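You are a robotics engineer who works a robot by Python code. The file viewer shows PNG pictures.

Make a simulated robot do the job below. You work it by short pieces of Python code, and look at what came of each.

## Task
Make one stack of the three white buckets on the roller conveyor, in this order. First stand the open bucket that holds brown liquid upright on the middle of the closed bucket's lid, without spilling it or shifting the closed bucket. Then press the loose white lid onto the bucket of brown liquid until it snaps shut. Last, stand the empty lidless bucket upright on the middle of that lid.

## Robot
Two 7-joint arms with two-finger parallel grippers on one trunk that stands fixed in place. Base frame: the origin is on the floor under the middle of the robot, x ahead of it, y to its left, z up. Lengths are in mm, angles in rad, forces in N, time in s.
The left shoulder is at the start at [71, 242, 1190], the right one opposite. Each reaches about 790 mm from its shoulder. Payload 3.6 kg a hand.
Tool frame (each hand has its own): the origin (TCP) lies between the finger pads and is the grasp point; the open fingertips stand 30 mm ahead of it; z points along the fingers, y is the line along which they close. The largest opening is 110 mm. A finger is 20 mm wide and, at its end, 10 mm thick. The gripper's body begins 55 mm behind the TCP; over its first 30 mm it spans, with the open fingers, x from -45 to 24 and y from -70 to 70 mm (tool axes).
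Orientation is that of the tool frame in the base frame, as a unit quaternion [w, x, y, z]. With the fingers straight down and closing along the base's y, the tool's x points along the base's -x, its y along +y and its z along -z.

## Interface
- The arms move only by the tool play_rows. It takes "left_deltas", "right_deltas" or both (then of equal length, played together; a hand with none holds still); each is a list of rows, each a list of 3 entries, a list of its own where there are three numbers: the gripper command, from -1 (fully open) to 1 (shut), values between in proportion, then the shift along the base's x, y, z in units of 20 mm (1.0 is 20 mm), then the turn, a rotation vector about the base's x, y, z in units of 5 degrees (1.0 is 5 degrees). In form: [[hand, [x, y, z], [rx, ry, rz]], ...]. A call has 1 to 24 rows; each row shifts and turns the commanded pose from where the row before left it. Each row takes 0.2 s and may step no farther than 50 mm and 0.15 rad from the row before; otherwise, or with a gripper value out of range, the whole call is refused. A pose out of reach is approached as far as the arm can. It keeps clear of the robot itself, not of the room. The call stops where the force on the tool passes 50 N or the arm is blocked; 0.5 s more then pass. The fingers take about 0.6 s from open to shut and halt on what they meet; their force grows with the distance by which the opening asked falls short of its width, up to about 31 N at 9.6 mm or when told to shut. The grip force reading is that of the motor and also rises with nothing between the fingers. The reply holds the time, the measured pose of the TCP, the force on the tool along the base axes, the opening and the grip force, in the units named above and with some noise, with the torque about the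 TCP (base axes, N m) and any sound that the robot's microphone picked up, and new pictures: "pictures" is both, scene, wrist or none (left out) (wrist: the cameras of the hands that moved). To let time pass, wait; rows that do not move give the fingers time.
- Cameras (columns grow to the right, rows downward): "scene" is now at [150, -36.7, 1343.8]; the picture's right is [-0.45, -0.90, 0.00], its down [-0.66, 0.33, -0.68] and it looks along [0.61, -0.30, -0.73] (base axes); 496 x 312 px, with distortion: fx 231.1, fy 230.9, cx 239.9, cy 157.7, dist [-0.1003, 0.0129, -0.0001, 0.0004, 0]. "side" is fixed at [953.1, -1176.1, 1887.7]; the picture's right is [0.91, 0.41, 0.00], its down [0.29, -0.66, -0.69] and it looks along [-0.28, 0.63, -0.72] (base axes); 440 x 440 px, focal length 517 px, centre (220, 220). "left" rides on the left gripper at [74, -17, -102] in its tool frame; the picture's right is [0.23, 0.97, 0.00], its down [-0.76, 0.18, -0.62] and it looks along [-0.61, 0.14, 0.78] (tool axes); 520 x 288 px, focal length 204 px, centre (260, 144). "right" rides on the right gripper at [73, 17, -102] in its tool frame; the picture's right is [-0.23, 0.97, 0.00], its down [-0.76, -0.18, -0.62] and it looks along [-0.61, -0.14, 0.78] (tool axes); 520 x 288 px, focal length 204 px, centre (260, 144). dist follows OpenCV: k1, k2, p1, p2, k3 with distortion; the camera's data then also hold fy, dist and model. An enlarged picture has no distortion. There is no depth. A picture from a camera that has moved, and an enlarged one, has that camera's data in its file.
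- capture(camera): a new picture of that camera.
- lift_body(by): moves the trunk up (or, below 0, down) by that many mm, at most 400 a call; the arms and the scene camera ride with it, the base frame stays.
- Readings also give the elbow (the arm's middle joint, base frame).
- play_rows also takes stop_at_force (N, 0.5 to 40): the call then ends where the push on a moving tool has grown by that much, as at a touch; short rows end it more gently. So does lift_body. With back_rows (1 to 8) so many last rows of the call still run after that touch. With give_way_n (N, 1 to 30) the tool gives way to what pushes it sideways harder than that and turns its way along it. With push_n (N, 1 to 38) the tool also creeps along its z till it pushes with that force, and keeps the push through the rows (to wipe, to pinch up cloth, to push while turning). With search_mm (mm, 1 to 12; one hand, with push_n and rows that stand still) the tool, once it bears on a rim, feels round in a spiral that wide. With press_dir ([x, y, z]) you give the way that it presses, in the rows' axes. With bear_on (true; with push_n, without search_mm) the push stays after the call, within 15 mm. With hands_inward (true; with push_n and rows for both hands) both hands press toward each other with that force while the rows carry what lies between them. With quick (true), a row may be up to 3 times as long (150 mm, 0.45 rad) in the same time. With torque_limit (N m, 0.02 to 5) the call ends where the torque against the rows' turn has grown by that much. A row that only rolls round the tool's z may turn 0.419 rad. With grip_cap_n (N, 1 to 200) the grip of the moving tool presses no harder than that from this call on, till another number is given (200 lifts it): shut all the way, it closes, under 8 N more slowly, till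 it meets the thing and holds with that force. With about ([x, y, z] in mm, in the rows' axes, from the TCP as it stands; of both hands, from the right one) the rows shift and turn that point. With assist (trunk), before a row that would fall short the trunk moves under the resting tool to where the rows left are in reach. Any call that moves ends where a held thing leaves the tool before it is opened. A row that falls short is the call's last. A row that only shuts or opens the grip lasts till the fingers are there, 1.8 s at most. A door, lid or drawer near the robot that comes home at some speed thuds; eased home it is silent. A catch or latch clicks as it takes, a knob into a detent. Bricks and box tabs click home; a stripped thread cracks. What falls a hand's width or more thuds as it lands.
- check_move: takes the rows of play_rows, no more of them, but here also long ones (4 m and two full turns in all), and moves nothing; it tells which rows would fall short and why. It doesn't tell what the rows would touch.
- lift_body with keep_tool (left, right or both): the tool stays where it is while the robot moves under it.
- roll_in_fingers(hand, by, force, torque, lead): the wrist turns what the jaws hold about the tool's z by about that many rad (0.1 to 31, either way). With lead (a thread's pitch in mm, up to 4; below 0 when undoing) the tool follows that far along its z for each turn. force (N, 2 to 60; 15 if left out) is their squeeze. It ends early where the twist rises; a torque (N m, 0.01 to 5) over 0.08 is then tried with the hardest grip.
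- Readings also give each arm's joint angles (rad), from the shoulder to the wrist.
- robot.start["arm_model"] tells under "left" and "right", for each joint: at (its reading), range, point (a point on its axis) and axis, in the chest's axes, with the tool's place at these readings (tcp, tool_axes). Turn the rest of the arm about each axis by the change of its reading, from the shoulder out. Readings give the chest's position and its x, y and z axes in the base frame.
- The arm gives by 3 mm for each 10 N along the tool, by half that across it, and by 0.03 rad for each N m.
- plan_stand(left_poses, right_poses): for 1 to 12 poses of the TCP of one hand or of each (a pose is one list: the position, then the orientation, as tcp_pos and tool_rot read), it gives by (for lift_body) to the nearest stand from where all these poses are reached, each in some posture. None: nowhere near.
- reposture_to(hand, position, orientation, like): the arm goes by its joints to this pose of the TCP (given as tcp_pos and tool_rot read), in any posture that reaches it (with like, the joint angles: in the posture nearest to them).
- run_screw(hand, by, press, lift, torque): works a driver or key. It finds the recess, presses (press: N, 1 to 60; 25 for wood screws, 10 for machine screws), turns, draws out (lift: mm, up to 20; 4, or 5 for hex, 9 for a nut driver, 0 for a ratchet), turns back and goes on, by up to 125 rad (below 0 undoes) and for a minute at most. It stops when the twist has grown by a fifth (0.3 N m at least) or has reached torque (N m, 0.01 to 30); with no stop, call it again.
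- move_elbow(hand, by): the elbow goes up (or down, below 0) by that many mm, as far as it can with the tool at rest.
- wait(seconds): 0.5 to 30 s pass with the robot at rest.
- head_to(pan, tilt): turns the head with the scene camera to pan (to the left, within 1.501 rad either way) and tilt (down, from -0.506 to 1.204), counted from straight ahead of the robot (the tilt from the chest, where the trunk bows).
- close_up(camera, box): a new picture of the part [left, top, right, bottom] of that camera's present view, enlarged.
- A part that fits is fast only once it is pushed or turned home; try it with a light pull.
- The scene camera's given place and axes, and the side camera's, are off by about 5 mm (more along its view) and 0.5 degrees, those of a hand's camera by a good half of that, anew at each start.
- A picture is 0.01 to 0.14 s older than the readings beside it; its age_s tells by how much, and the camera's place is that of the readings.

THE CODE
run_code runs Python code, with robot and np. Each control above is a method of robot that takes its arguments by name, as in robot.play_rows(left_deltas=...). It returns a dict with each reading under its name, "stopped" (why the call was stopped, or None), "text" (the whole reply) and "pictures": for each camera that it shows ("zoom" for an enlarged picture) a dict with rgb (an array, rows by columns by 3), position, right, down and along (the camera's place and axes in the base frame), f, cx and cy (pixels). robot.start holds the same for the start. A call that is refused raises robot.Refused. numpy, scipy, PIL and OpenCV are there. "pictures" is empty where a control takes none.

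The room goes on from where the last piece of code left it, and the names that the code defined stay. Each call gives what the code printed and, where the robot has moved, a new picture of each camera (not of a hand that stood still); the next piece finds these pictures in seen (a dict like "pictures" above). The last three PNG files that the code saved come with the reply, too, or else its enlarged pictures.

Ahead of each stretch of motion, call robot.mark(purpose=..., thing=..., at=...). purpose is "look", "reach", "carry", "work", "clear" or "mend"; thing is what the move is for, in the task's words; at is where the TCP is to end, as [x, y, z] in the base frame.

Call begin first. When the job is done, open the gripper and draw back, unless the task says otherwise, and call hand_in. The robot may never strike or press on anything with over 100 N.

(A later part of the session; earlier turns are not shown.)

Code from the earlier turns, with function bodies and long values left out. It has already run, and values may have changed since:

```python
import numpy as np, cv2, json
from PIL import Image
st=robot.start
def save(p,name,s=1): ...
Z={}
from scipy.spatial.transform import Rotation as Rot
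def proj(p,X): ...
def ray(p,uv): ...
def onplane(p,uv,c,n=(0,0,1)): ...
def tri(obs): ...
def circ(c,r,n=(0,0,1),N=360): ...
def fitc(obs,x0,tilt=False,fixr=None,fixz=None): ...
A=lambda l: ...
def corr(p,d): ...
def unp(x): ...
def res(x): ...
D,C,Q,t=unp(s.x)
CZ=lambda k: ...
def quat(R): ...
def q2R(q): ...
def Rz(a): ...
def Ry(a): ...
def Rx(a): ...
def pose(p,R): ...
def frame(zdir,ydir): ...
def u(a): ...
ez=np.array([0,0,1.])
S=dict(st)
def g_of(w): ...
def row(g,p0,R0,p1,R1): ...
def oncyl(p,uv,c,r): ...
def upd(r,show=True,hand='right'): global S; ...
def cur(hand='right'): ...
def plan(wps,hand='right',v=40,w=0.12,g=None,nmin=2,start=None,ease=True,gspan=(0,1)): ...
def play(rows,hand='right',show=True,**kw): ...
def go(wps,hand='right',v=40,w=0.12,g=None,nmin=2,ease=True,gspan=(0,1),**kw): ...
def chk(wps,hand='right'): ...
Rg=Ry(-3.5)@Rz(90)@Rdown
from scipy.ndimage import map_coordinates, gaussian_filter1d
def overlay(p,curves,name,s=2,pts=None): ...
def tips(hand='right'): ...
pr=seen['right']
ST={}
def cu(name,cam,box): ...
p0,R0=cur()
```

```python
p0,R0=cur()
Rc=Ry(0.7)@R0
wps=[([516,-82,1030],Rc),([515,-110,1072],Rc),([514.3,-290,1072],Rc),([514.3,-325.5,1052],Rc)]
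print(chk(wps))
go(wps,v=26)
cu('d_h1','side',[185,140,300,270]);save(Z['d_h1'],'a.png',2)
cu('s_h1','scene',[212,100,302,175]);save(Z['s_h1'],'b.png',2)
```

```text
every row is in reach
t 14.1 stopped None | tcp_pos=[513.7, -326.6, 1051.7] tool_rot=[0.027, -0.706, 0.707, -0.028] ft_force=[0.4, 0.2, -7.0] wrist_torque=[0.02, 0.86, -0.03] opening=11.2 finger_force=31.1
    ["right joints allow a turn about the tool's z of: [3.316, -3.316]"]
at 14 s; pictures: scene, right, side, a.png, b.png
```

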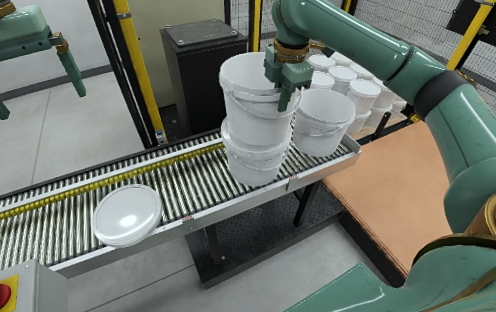

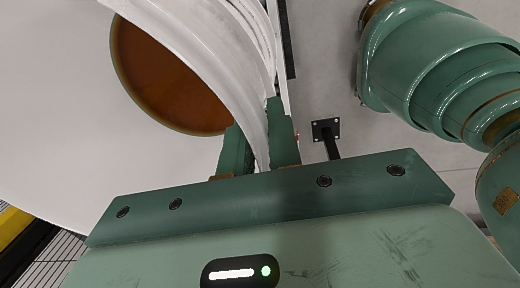

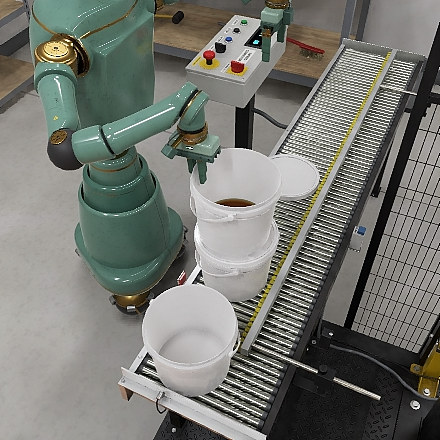

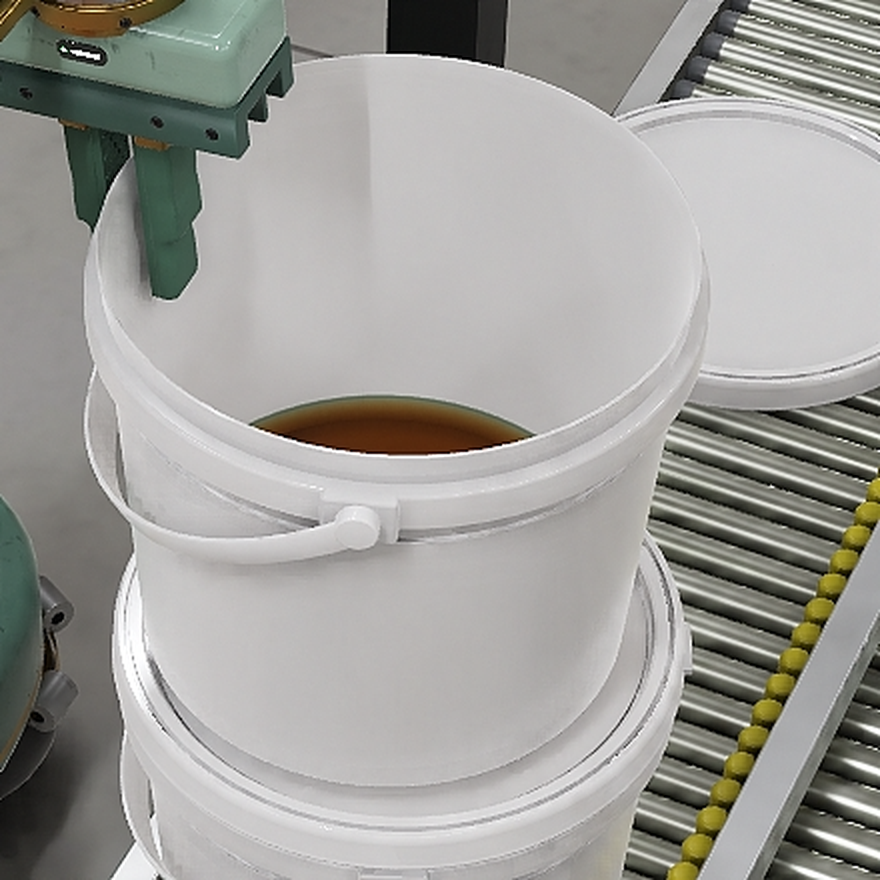

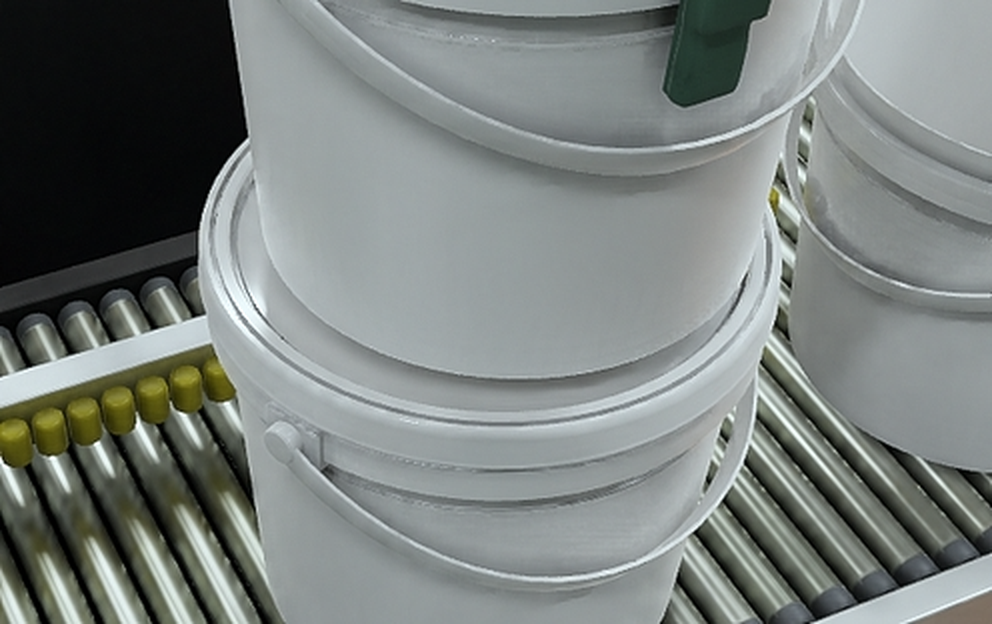

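```python
def arc(c,r,angs,n=(0,0,1)):
    n=np.array(n,float);n/=np.linalg.norm(n);a=np.cross([0,1,0],n);a/=np.linalg.norm(a);b=np.cross(n,a)
    t=np.radians(np.array(angs,float));return np.array(c)+r*(np.cos(t)[:,None]*a+np.sin(t)[:,None]*b)
def edges(p,c,r,angs,n=(0,0,1),k=4,mode='any',sig=0.6):
    angs=np.array(angs,float)
    U=proj(p,arc(c,r,angs,n));T=proj(p,arc(c,r,angs+.5,n))-U;T/=np.linalg.norm(T,axis=1)[:,None]
    N=np.c_[T[:,1],-T[:,0]];O=proj(p,arc(c,r+1,angs,n))-U;N*=np.sign((N*O).sum(1))[:,None]
    g=np.asarray(p['rgb']).astype(float).mean(2);ss=np.arange(-k-3,k+3.01,.1);out=[]
    for u0,nn,tt in zip(U,N,T):
        if not(k+2<u0[0]<g.shape[1]-k-2 and k+2<u0[1]<g.shape[0]-k-2):continue
        pr=0
        for a in(-2,-1,0,1,2):
            q=u0+ss[:,None]*nn+a*tt-.5;pr=pr+map_coordinates(g,[q[:,1],q[:,0]],order=1,mode='nearest')/5
        d=gaussian_filter1d(pr,sig*10,order=1)
        sc={'any':abs(d),'fall':-d,'rise':d,'dark':gaussian_filter1d(pr,sig*30)-gaussian_filter1d(pr,sig*10),'bright':gaussian_filter1d(pr,sig*10)-gaussian_filter1d(pr,sig*30)}[mode].copy()
        sc[abs(ss)>k]=-9;out.append(u0+ss[np.argmax(sc)]*nn)
    return np.array(out).reshape(-1,2)
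def az(p,c): d=p['position']-np.array(c[:3]);return np.degrees(np.arctan2(d[1],d[0]))
def autofit(specs,c,r,ks=(6,3,2),n=(0,0,1),**kw):
    for k in ks:
        obs=[(p,edges(p,c,r,a,n,k,m)) for p,a,m in specs]
        c,r,n,e=fitc(obs,[*c,r],**kw)
    return c,r,n,e,obs
cu('d_h1z','side',[192,200,282,275]);cu('s_h1t','scene',[205,40,305,130])
pd,ps=CZ('d_h1z'),CZ('s_h1')
cc=C['cl_in'][:3]
c1,r1,_,e,o1=autofit([(CZ('d_cl'),np.arange(0,360,5),'dark'),(CZ('s_cl'),az(ps,cc)+np.arange(-90,91,4),'dark')],cc-[0,0,1.3],103.5,ks=(3,2,2));print('closed ring before',c1,r1,e)
c1,r1,_,e,o1=autofit([(pd,az(pd,cc)+np.arange(-90,91,4),'dark'),(ps,az(ps,cc)+np.arange(-90,91,4),'dark')],c1,r1,ks=(3,2,2));print('closed ring',c1,r1,e)
cb,rb,_,e=fitc([(CZ('d_h1'),A([(160,675),(215,740),(300,778),(390,787),(480,770),(560,730),(605,680)])),(ps,A([(280,280),(340,335),(430,370),(520,379),(620,362),(700,322),(740,278)]))],[*cc[:2],900,92]);print(cb,rb,e)
cb,rb,_,e,o2=autofit([(pd,az(pd,cc)+np.arange(-60,66,4),'any'),(ps,az(ps,cc)+np.arange(-65,56,4),'any')],cb,rb,ks=(2,1.5));print('bottom',cb,rb,e)
pd2=CZ('d_h1');ps2=CZ('s_h1t')
ct,rt,nt,e,o3=autofit([(pd2,np.r_[60:135:4],'fall'),(pd2,np.r_[270:312:4],'rise'),(ps2,np.r_[-10:70:4],'fall')],[cb[0],cb[1],cb[2]+181.5],103,ks=(8,4,2));print('rim',ct,rt,nt,e)
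overlay(pd,[circ(c1,r1,N=90),circ(cb,rb,N=90)],'a.png',pts=np.r_[o1[0][1],o2[0][1]])
overlay(ps,[circ(c1,r1,N=90),circ(cb,rb,N=90)],'b.png',pts=np.r_[o1[1][1],o2[1][1]])
overlay(ps2,[circ(ct,rt,N=90)],'c.png',pts=o3[2][1])
print(Z['s_h1']['position'],Z['s_h1']['along'])
```

```text
closed ring before [ 621.2 -327.4  888.5] 104.3 0.27
closed ring [ 621.3 -327.4  888.7] 104.6 0.39
[ 616.4 -331.2  899.2] 91.3 1.28
bottom [ 616.6 -331.4  899.6] 91.6 0.14
rim [ 617.4 -329.9 1080.7] 103.0 [0. 0. 1.] 0.29
[ 150.6  -37.1 1344.4] [ 0.607 -0.302 -0.735]
at 14 s; pictures: a.png, b.png, c.png
```

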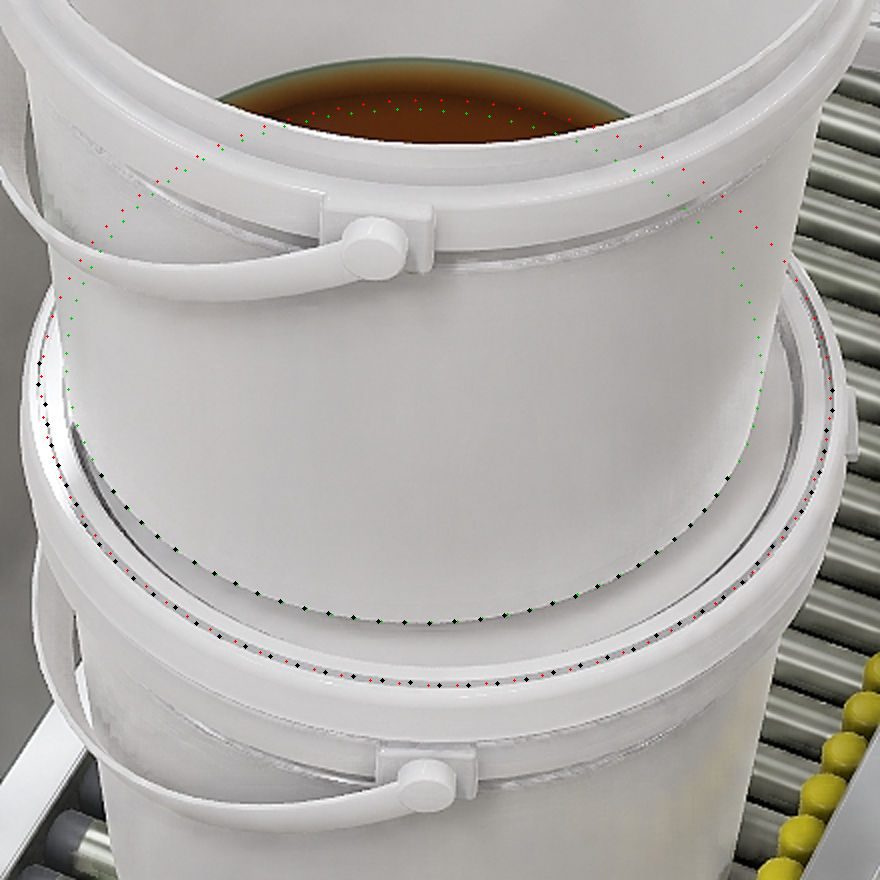

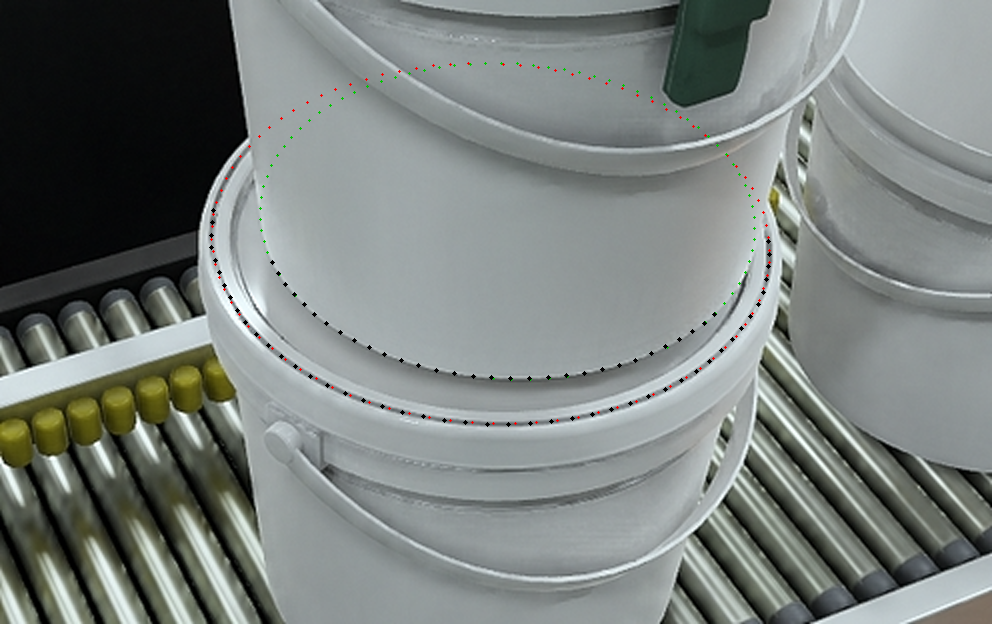

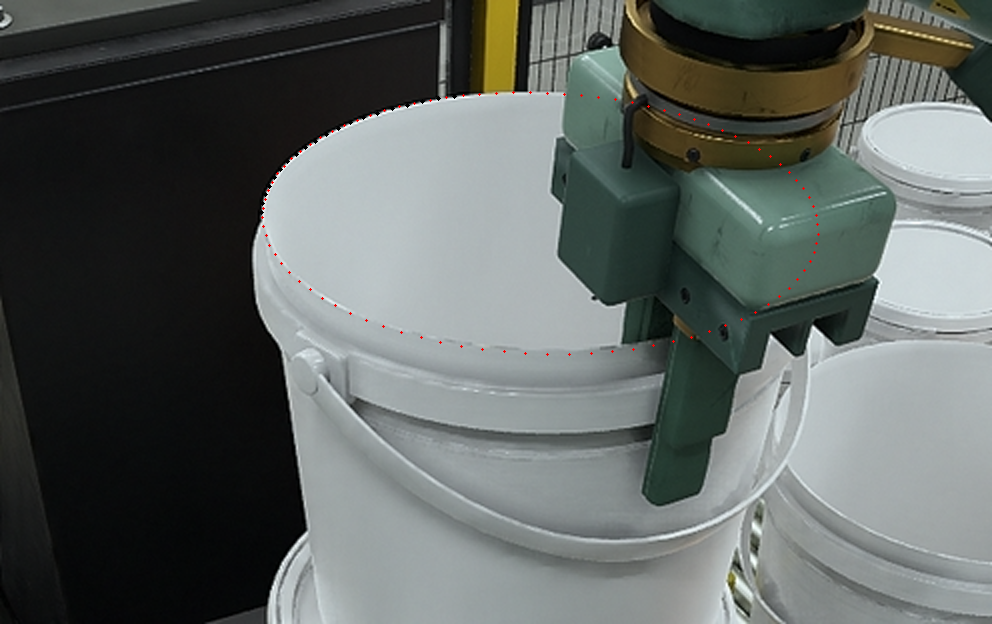

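```python
p0,R0=cur()
robot.mark(purpose='carry',thing='open bucket that holds brown liquid',at=[float(v) for v in p0+[4.6,3.9,-13]])
play([[1,[3/20,2.6/20,-3/20],[0,0,0]],[1,[1.6/20,1.3/20,-3/20],[0,0,0]]])
def meas_bottom(cb0,cl,box_d,box_s):
    cu('d_m','side',box_d);cu('s_m','scene',box_s);pd,ps=CZ('d_m'),CZ('s_m')
    c1,r1,_,e1,o1=autofit([(pd,az(pd,cl)+np.arange(-90,91,4),'dark'),(ps,az(ps,cl)+np.arange(-90,91,4),'dark')],cl,104.5,ks=(3,2,2))
    cb,rb,_,e,o2=autofit([(pd,az(pd,cl)+np.arange(-60,66,4),'any'),(ps,az(ps,cl)+np.arange(-65,56,4),'any')],cb0,91.6,ks=(3,2,1.5),fixr=91.6)
    print('lid',c1,r1,e1,'bottom',cb,rb,e)
    overlay(pd,[],'a.png',pts=np.r_[o1[0][1],o2[0][1]]);overlay(ps,[],'b.png',pts=np.r_[o1[1][1],o2[1][1]])
    return c1,cb
c1,cb=meas_bottom(cb+cur()[0]-p0,c1,[192,200,282,275],[212,100,302,175])
```

```text
t 14.9 stopped None | tcp_pos=[518.3, -321.9, 1046.3] tool_rot=[0.027, -0.706, 0.707, -0.028] ft_force=[0.8, -0.6, -8.6] wrist_torque=[0.03, 0.86, -0.02] opening=11.2 finger_force=30.9
    ["right joints allow a turn about the tool's z of: [3.316, -3.316]"]
lid [ 621.3 -327.3  888.6] 104.6 0.38 bottom [ 621.2 -327.1  893.3] 91.6 0.13
at 15 s; pictures: scene, right, side, a.png, b.png
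```

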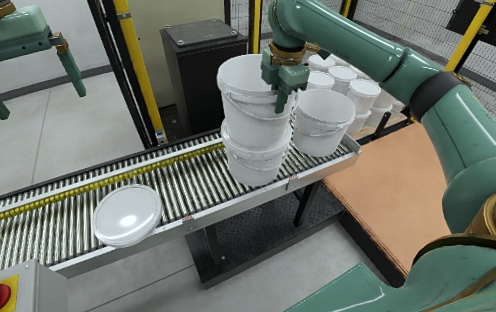

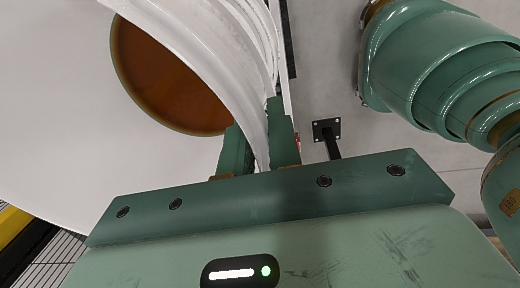

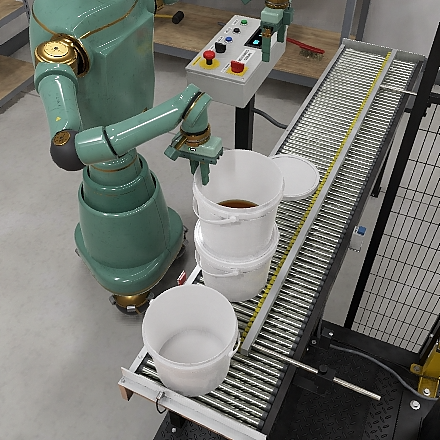

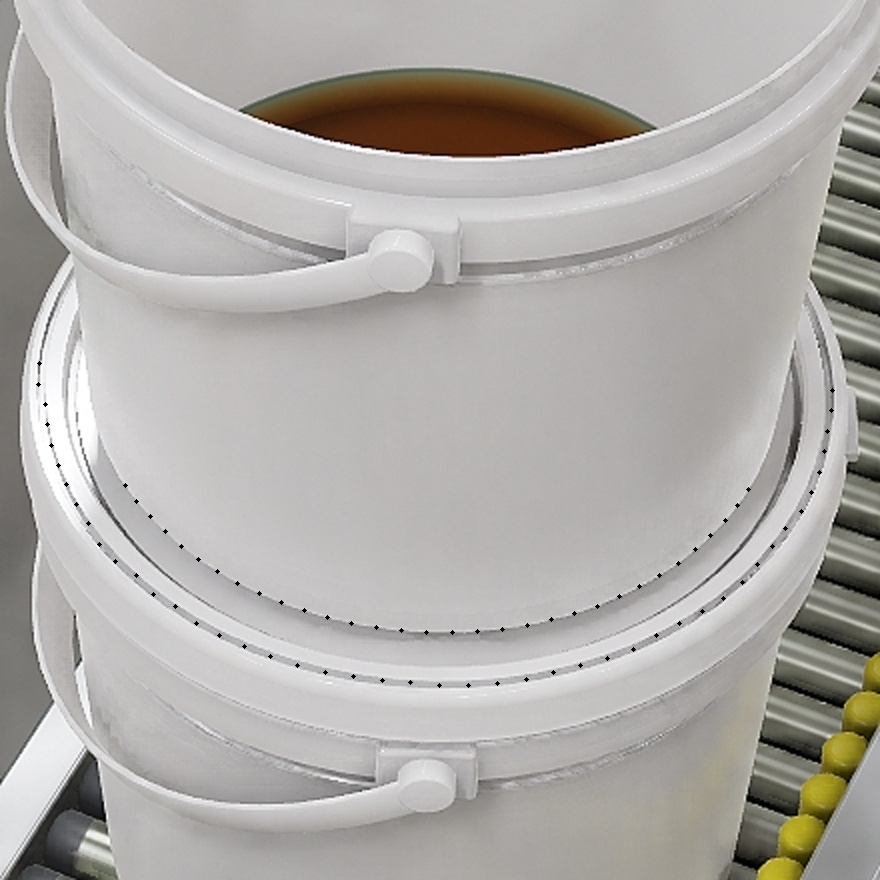

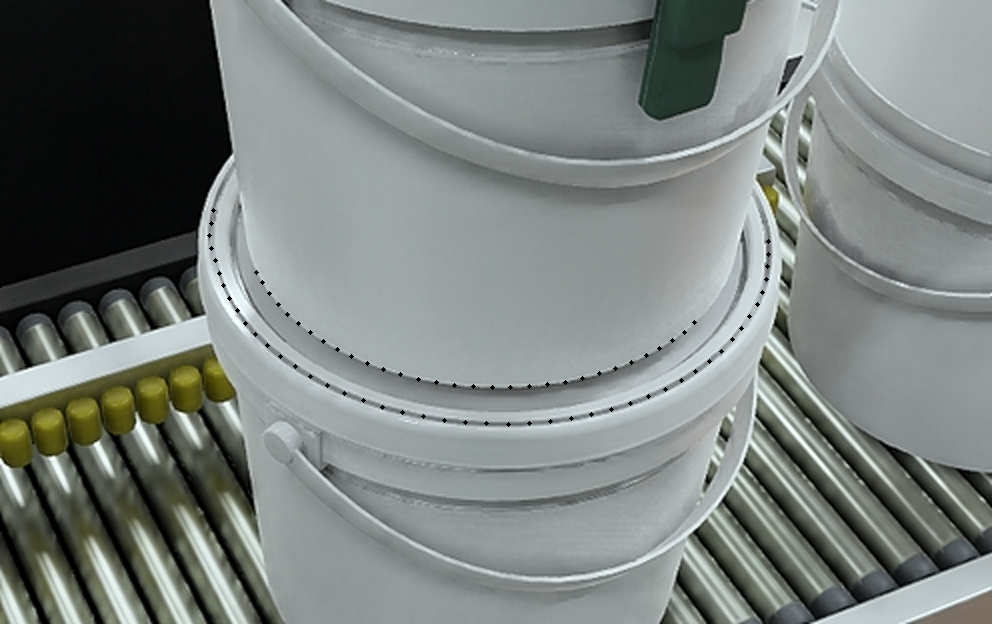

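```python
p0,R0=cur()
play([[1,[0,0,-1.5/20],[0,0,0]]]*9,stop_at_force=7)
c1,cb=meas_bottom(cb+cur()[0]-p0,c1,[192,200,282,275],[212,100,302,175])
```

```text
t 17.4 stopped stopped in row 9 (right hand): the force on the tool changed by as much as was asked; the commanded pose now lies on the row's line, as far along as the tool got | tcp_pos=[517.1, -321.9, 1037.6] tool_rot=[0.029, -0.705, 0.708, -0.029] ft_force=[0.8, 0.7, -5.9] wrist_torque=[0.08, 0.63, -0.07] opening=11.1 finger_force=30.8
    ["right joints allow a turn about the tool's z of: [3.316, -3.316]", "stopped in row 9 (right hand): the force on the tool changed by as much as was asked; the commanded pose now lies on the row's line, as far along as the tool got"]
lid [ 621.3 -327.3  888.6] 104.6 0.4 bottom [ 621.2 -324.3  882.5] 91.6 0.57
at 17 s; pictures: scene, right, side, a.png, b.png
```

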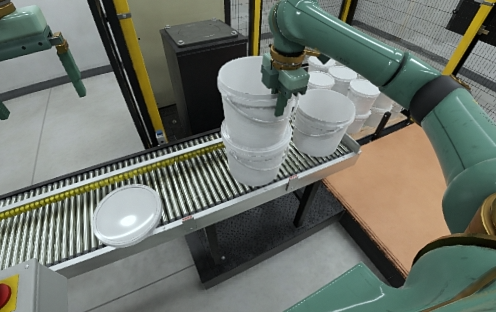

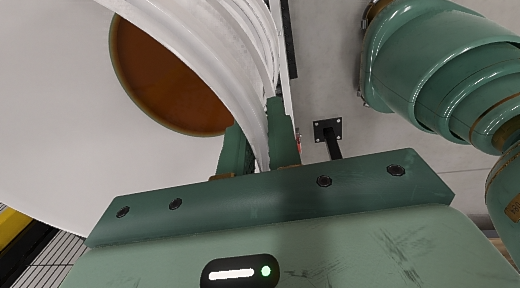

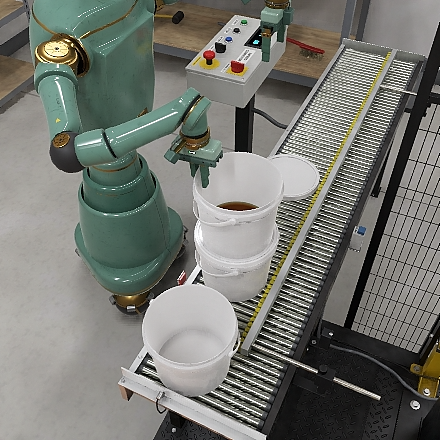

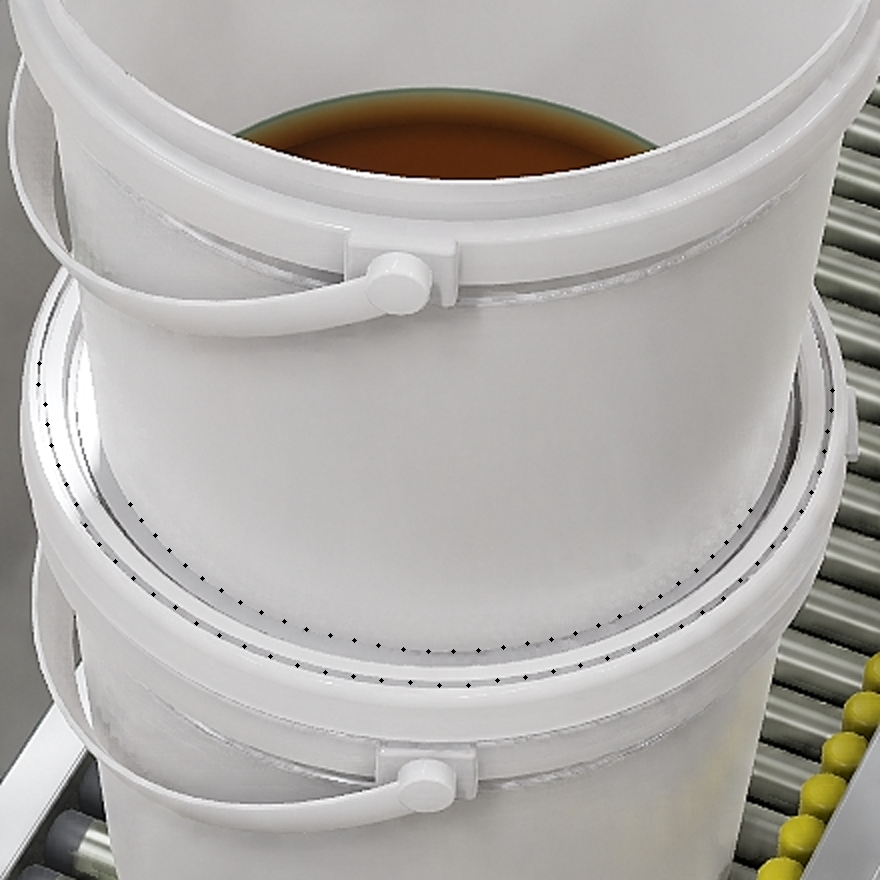

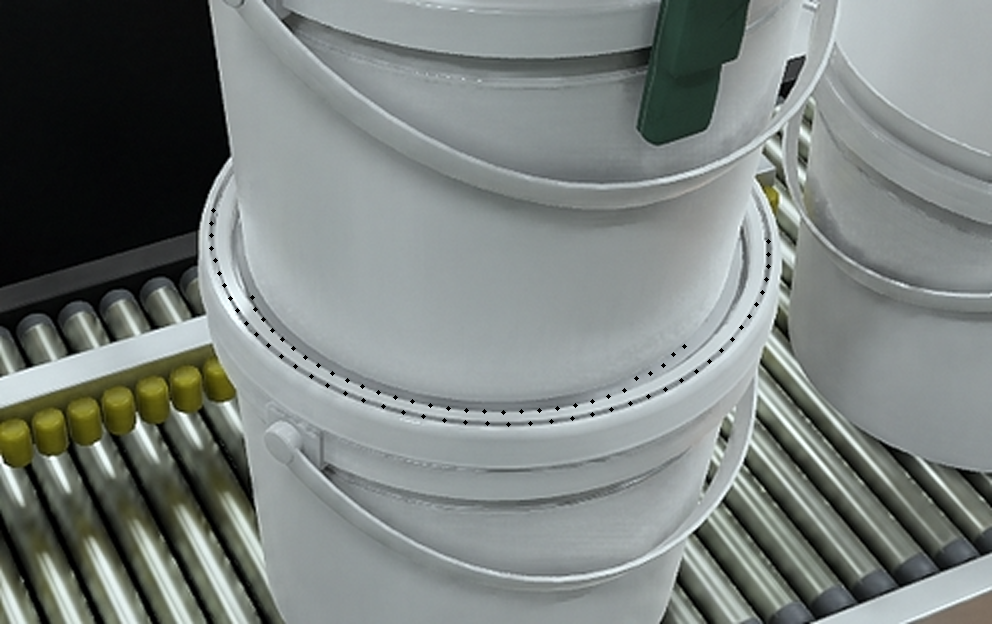

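```python
cu('r_set','right',[150,20,400,170])
p0,R0=cur()
robot.mark(purpose='clear',thing='open bucket that holds brown liquid',at=[float(v) for v in p0-R0[:,2]*85])
play([[1,[0,0,-1.2/20],[0,0.3/5,0]],[g_of(20),[0,0,0],[0,0,0]],[g_of(34),[0,0,0],[0,0,0]]])
go([(p0-R0[:,2]*85,R0)],v=30,g=g_of(44))
cu('d_b2','side',[185,140,300,270]);save(Z['d_b2'],'a.png',2)
cu('s_b2','scene',[205,45,305,160]);save(Z['s_b2'],'b.png',2)
cu('s_rail','scene',[50,175,230,290]);save(Z['s_rail'],'c.png',2)
cu('r_b2','right',[0,0,350,190]);Z['r_b2full']=robot.capture(camera='right')['pictures']['right']
```

```text
t 19.3 stopped None | tcp_pos=[517.5, -321.7, 1035.2] tool_rot=[0.028, -0.706, 0.707, -0.027] ft_force=[0.0, 0.7, 0.4] wrist_torque=[0.01, 0.01, 0.01] opening=34.0 finger_force=0.2
    ["right joints allow a turn about the tool's z of: [3.316, -3.316]"]
t 21.2 stopped None | tcp_pos=[511.1, -322.4, 1123.4] tool_rot=[0.028, -0.706, 0.707, -0.027] ft_force=[0.1, -0.1, 0.3] wrist_torque=[-0.01, 0.04, 0.0] opening=45.1 finger_force=0.0
    ["right joints allow a turn about the tool's z of: [3.491, -3.316]"]
at 21 s; pictures: scene, right, side, a.png, b.png, c.png
```

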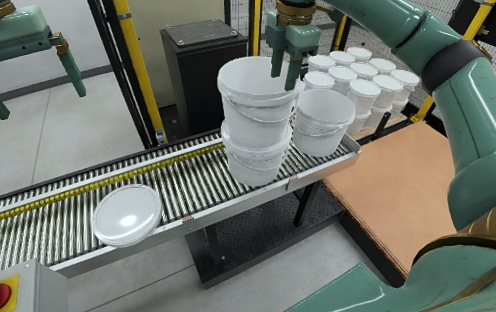

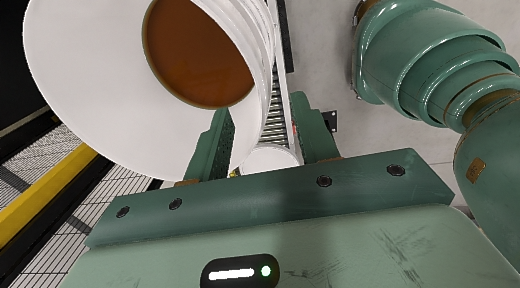

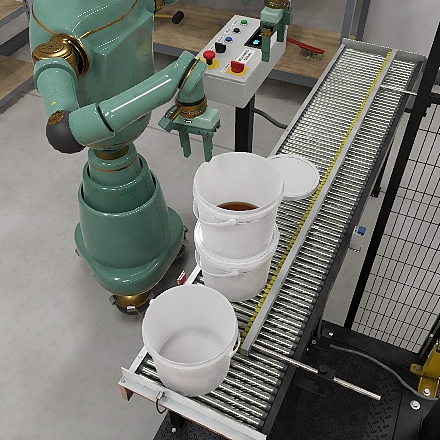

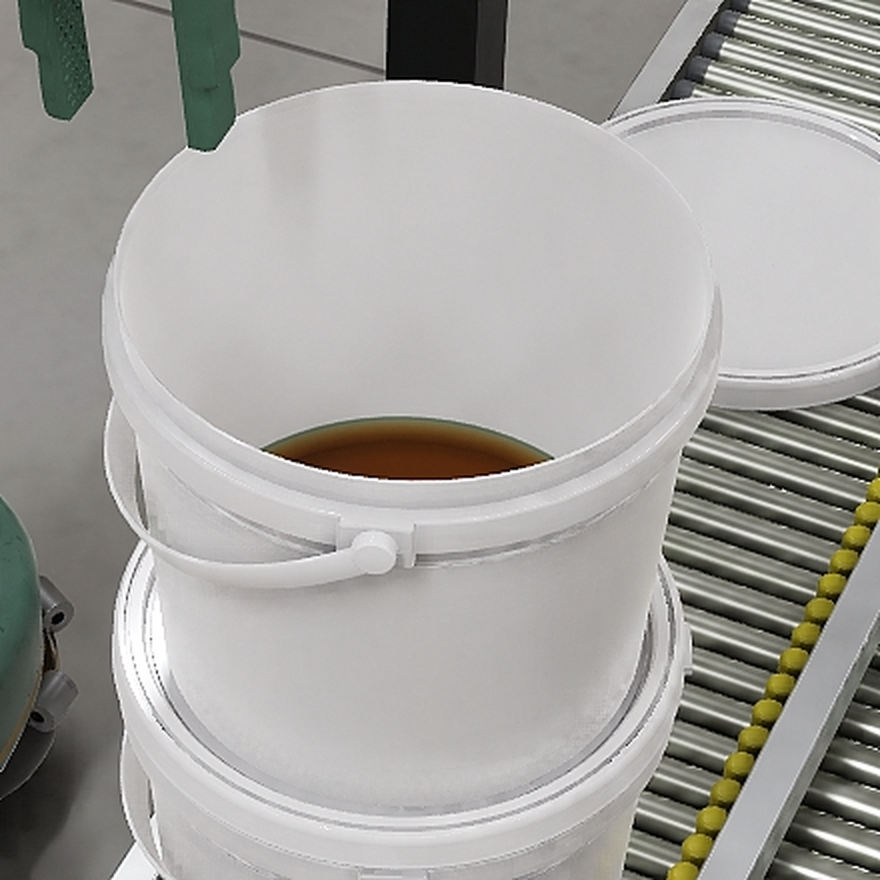

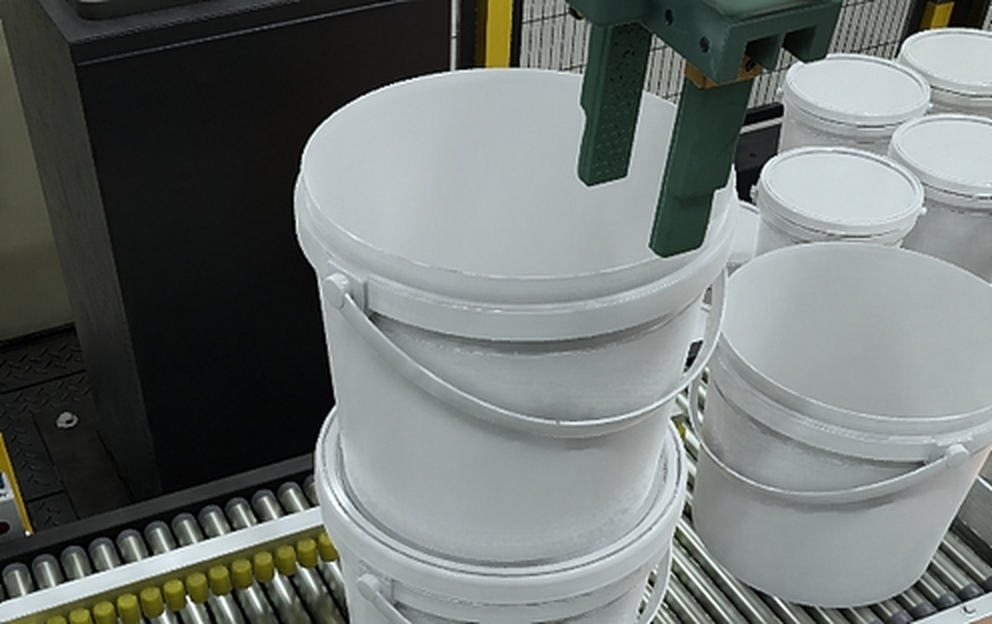

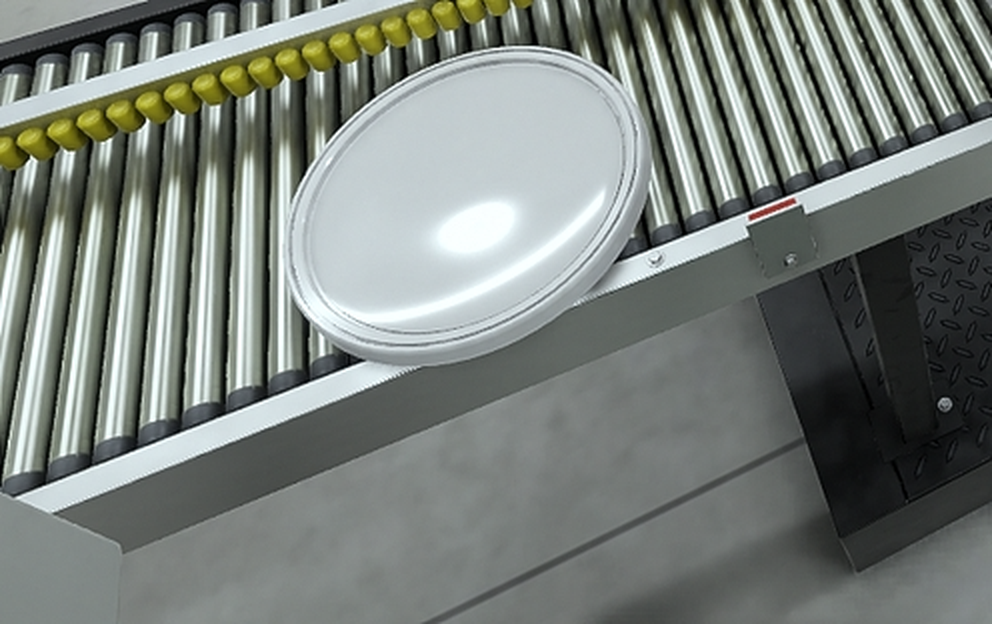

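```python
ps=CZ('s_rail')
top=onplane(ps,A([(55,513),(410,368),(590,297),(990,138)]),699);print('top outer',top)
dr=top[0]-top[-1];dr/=np.linalg.norm(dr);nr=np.cross(dr,ez)
print('bottom',onplane(ps,A([(125,553),(430,428),(755,294)]),top[1],nr))
print('red',onplane(ps,A([(750,215),(797,200)]),top[1]-nr*2,nr))
cu('l_lid','left',[195,0,325,100]);cu('s_lid','scene',[85,180,175,252]);cu('d_lid','side',[260,145,330,210])
cl=np.array([620.4,129.2,715])
sp=[(CZ('l_lid'),np.arange(0,360,4),'dark'),(CZ('s_lid'),np.arange(100,320,4),'dark'),(CZ('d_lid'),np.arange(-85,20,4),'dark')]
c,r,n,e,o=autofit(sp,cl,104.4,ks=(3,2,2));print('lid',c,r,n,e);LID0=c
c,r,n,e,o=autofit(sp,cl,104.4,ks=(3,2,2),tilt=True);print('lid',c,r,n,e)
overlay(sp[0][0],[],'a.png',pts=o[0][1]);overlay(sp[2][0],[circ(LID0-[0,0,14],108.5,N=90)],'b.png',pts=o[2][1])
pd2,ps2=CZ('d_b2'),CZ('s_b2')
ct,rt,nt,e,o3=autofit([(pd2,np.r_[70:190:4],'fall'),(pd2,np.r_[270:312:4],'rise'),(ps2,np.r_[-45:60:4],'fall')],[621.3,-327,1067],103,ks=(5,3,2));print('rim',ct,rt,nt,e);RIM=ct
pr=Z['r_b2full']
c,r,n,e,o=autofit([(pr,np.r_[-30:95:3],'fall'),(pr,np.r_[172:215:3],'rise')],ct-[0,0,3],103,ks=(10,4,2),fixr=103);print('rim by hand cam',c,r,e)
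overlay(pr,[],'c.png',pts=np.r_[o[0][1],o[1][1]])
pr=Z['r_pre']
c,r,n,e,o=autofit([(pr,np.r_[-30:80:3],'fall'),(pr,np.r_[176:215:3],'rise')],C['liq'][:3]-[0,0,3],103,ks=(10,4,2),fixr=103);print('old rim by hand cam',c,r,e,C['liq'])
def H(al,pitch=0,roll=0): return Rz(al)@Ry(pitch)@Rx(roll)@frame([1,0,0],[0,0,-1])
for al in (0,10,20,30):
    Rh=H(al);c=np.array([592,120,707.])
    print(al,chk([([420,-250,1080],H(al,60)),([400,-20,800],H(al,20)),(c-124*u(al)+[30,0,-45],H(al,8)),(c-124*u(al),Rh),(np.array([590,-90,900])-124*u(al),Rh),(np.array([600,-90,1110])-124*u(al),Rh),(np.array([621,-327,1090])-124*u(al),H(al,5))]))
```

```text
top outer [[ 522.911  359.398  699.   ]
 [ 520.861  180.174  699.   ]
 [ 518.057   77.061  699.   ]
 [ 511.694 -189.213  699.   ]]
bottom [[524.681 367.027 622.423]
 [521.245 199.    619.894]
 [516.95  -11.088 617.832]]
red [[514.628 -26.834 721.752]
 [514.023 -56.423 717.632]]
lid [620.5 129.4 715.5] 104.8 [0. 0. 1.] 0.34
lid [620.5 129.4 715.7] 104.7 [-0.003 -0.006  1.   ] 0.33
rim [ 622.2 -326.8 1067.9] 103.1 [0. 0. 1.] 0.45
rim by hand cam [ 621.4 -325.  1064.3] 103 0.84
old rim by hand cam [624.6 -95.1 878.6] 103 0.41 [625.769 -99.716 882.887 103.071]
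0 right hand would fall short: row 2, 3, 4, 5 (row 2: joint 4 at its end (1 is at the shoulder); short by 326.0 mm and 0.628 rad; another posture of the arm reaches the last pose; with assist the robot looks for a place from which the rows are in reach)
10 right hand would fall short: row 2, 3, 4 (row 2: joint 4 at its end (1 is at the shoulder); short by 323.0 mm and 0.628 rad; another posture of the arm reaches the last pose; with assist the robot looks for a place from which the rows are in reach)
20 right hand would fall short: row 2, 3, 4 (row 2: joint 4 at its end (1 is at the shoulder); short by 306.0 mm and 0.593 rad; another posture of the arm reaches the last pose; with assist the robot looks for a place from which the rows are in reach)
30 right hand would fall short: row 2, 3 (row 2: joint 4 at its end (1 is at the shoulder); short by 272.0 mm and 0.524 rad; another posture of the arm reaches the last pose; with assist the robot looks for a place from which the rows are in reach)
at 21 s; pictures: scene, side, a.png, b.png, c.png
```

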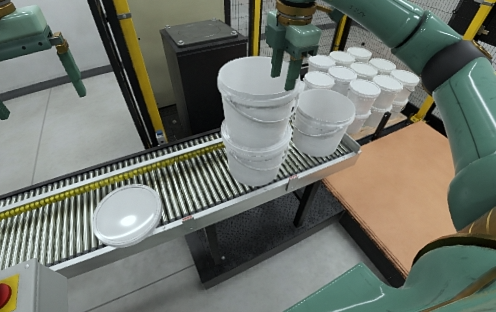

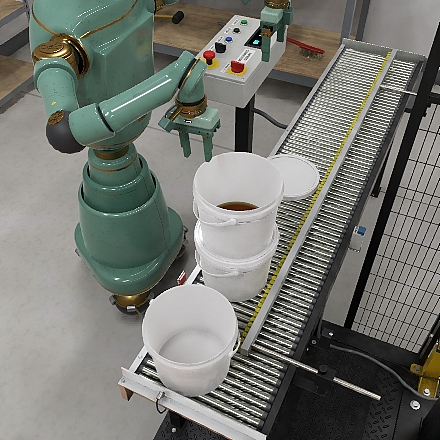

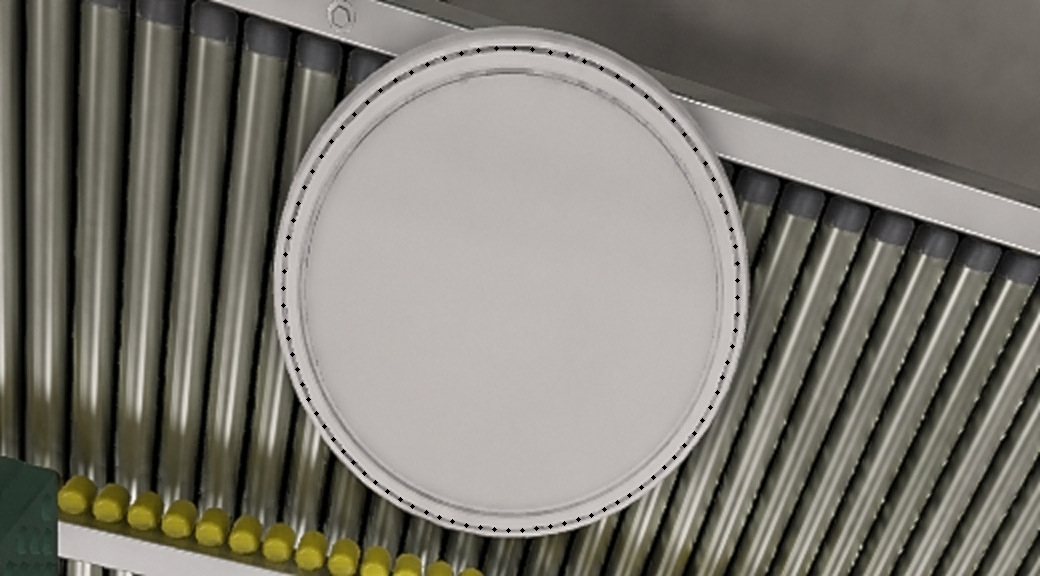

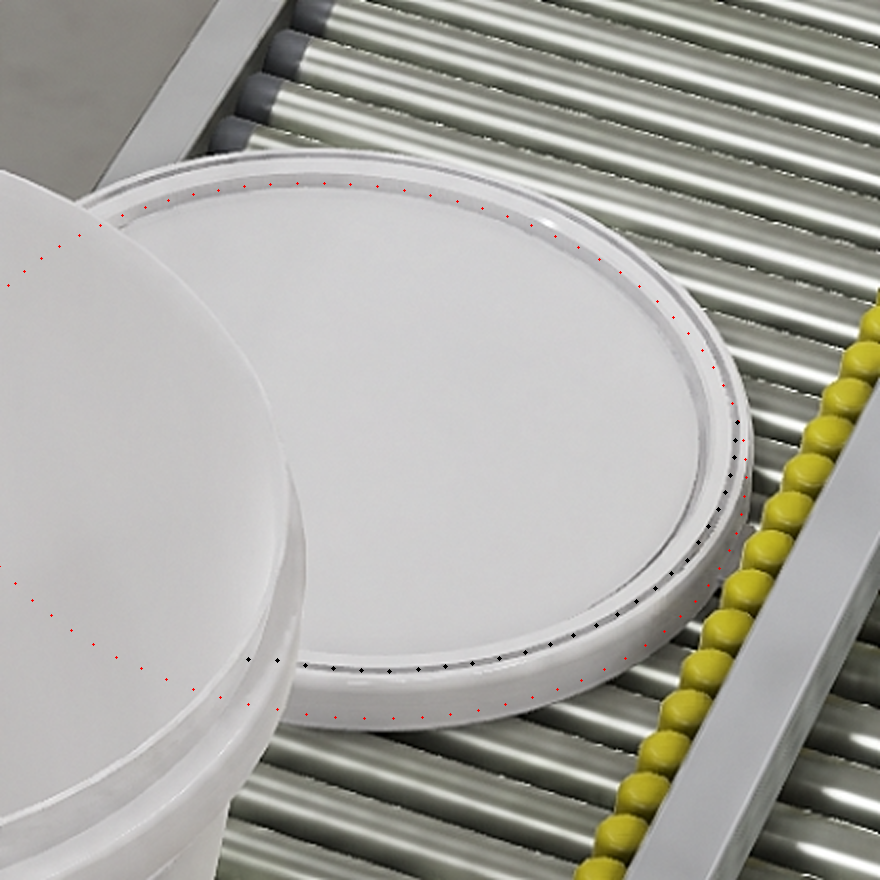

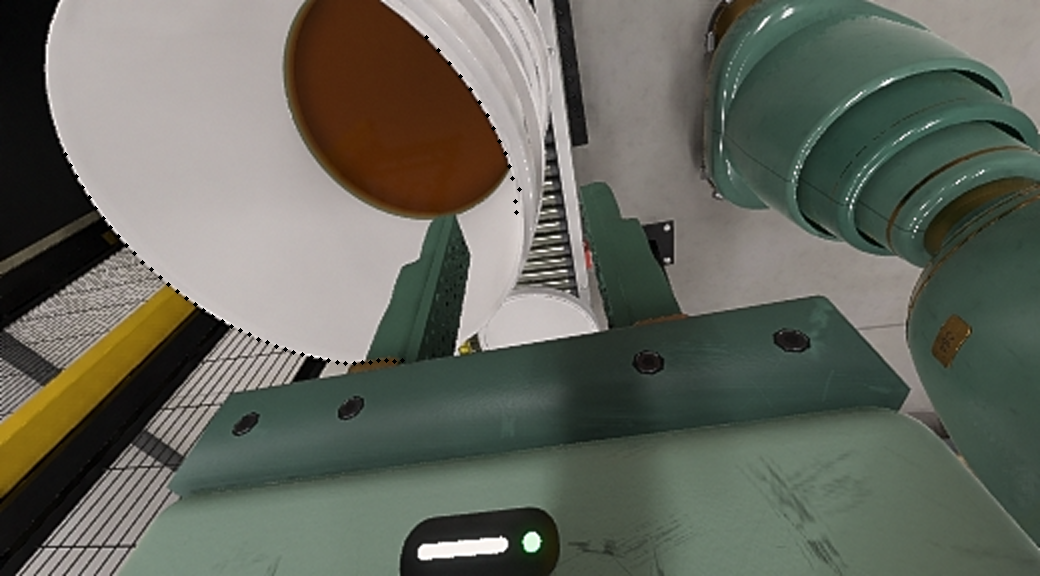

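```python
AM=st['arm_model']
def fk(q,hand='right',chest=None):
    m=AM[hand];R=np.eye(3);t=np.zeros(3);pts=[]
    for i in range(7):
        P0=np.array(m['point'][i]);a=np.array(m['axis'][i]);pts.append(R@P0+t)
        Ri=Rot.from_rotvec(a/np.linalg.norm(a)*(q[i]-m['at'][i])).as_matrix()
        t=R@(P0-Ri@P0)+t;R=R@Ri
    cp,ca=(np.array(S['chest position']),np.array(S['chest axes']).T) if chest is None else chest
    return cp+ca@(R@np.array(m['tcp'])+t),ca@R@np.array(m['tool_axes']).T,cp+np.array(pts)@ca.T
q=np.array(S['right_joint angles']);print(q);p,R,pts=fk(q);print(p,cur()[0]);print(pts)
for q4 in (0.035,0.3,1,2,2.3,2.51):
    q2=q.copy();q2[3]=q4;pts=fk(q2)[2];print(q4,np.linalg.norm(pts[5]-pts[1]))
sh=pts[1]
for al in (20,30,40):
    Rh=H(al);c=np.array([588,115,707.])
    w=[([500,-200,1110],H(al*.3,80)),([520,60,850],H(al,50)),([545,105,735],H(al,40)),([510,90,735],H(al,40)),(c-150*u(al)+[0,0,10],H(al,10)),(c-124*u(al),Rh),(np.array([640,-60,900])-124*u(al),Rh),(np.array([680,-90,1110])-124*u(al),Rh),(np.array([621,-327,1090])-124*u(al),H(al,5))]
    print(al,[round(float(np.linalg.norm(np.array(a)-190*b[:,2]-sh))) for a,b in w])
    print(chk(w));print(robot.plan_stand(right_poses=[pose(a,b) for a,b in w[1:7]])['text'],robot.plan_stand(right_poses=[pose(a,b) for a,b in w])['text'])
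```

```text
[ 1.712  0.934 -1.178  1.651  2.494 -2.447  0.08 ]
[ 510.924 -321.982 1123.182] [ 511.1 -322.4 1123.4]
[[  70.433 -173.4   1190.944]
 [  70.43  -241.4   1190.939]
 [ 126.076 -316.644 1190.952]
 [ 277.611 -476.215 1202.044]
 [ 360.534 -441.93  1238.038]
 [ 496.238 -322.049 1312.7  ]
 [ 500.449 -322.044 1257.791]]
0.035 600.9408538400504
0.3 602.0071415696867
1 554.6615595040807
2 373.8445784160093
2.3 299.17143888950346
2.51 242.89707310240092
20 [412, 467, 560, 531, 541, 588, 407, 328, 332]
every row is in reach
by: -100.0 by: -100.0
30 [413, 463, 555, 526, 530, 578, 417, 347, 379]
every row is in reach
by: -100.0 by: -100.0
40 [413, 463, 554, 525, 530, 579, 440, 381, 431]
every row is in reach
by: -100.0 by: -100.0
at 21 s; pictures: scene, side
```

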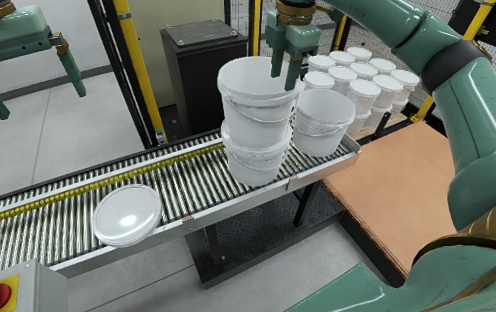

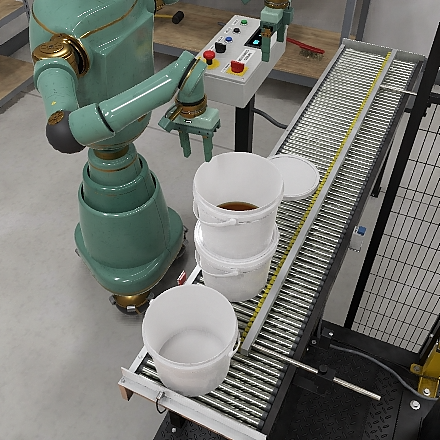

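```python
Rd=H(30,40)
off=Rd@np.array([0,28,30.])
pc=np.array([580,135,713.])-off
print(pc)
wps=[([498,-195,1110],H(8,78)),([525,30,905],H(24,55)),(pc+[-4,-3,40],Rd),(pc+[0,0,12],Rd)]
rows=plan(wps,v=45,w=0.13,g=g_of(36));print(len(rows),robot.check_move(right_deltas=rows)['text'])
robot.mark(purpose='reach',thing='loose white lid',at=[float(v) for v in pc])
r=play(rows);print(r['right_joint angles'],r['right_elbow'],r['chest position'])
cu('l_x','left',[195,0,325,100]);save(Z['l_x'],'a.png',2)
cu('r_x','right',[130,20,420,190]);save(Z['r_x'],'b.png',2)
```

```text
[575.684 132.508 753.733]
16 every row is in reach
t 25.5 stopped None | tcp_pos=[576.2, 132.4, 763.6] tool_rot=[-0.365, 0.784, -0.455, 0.212] ft_force=[0.4, -0.1, 0.2] wrist_torque=[0.04, -0.02, 0.0] opening=35.8 finger_force=0.1
    ["right joints allow a turn about the tool's z of: [1.571, -3.491]"]
[0.972, -0.161, -1.433, 0.836, 0.279, -0.714, -0.37] [299.6, -164.0, 992.0] [51.4, 0.4, 1193.3]
at 26 s; pictures: scene, right, side, a.png, b.png
```

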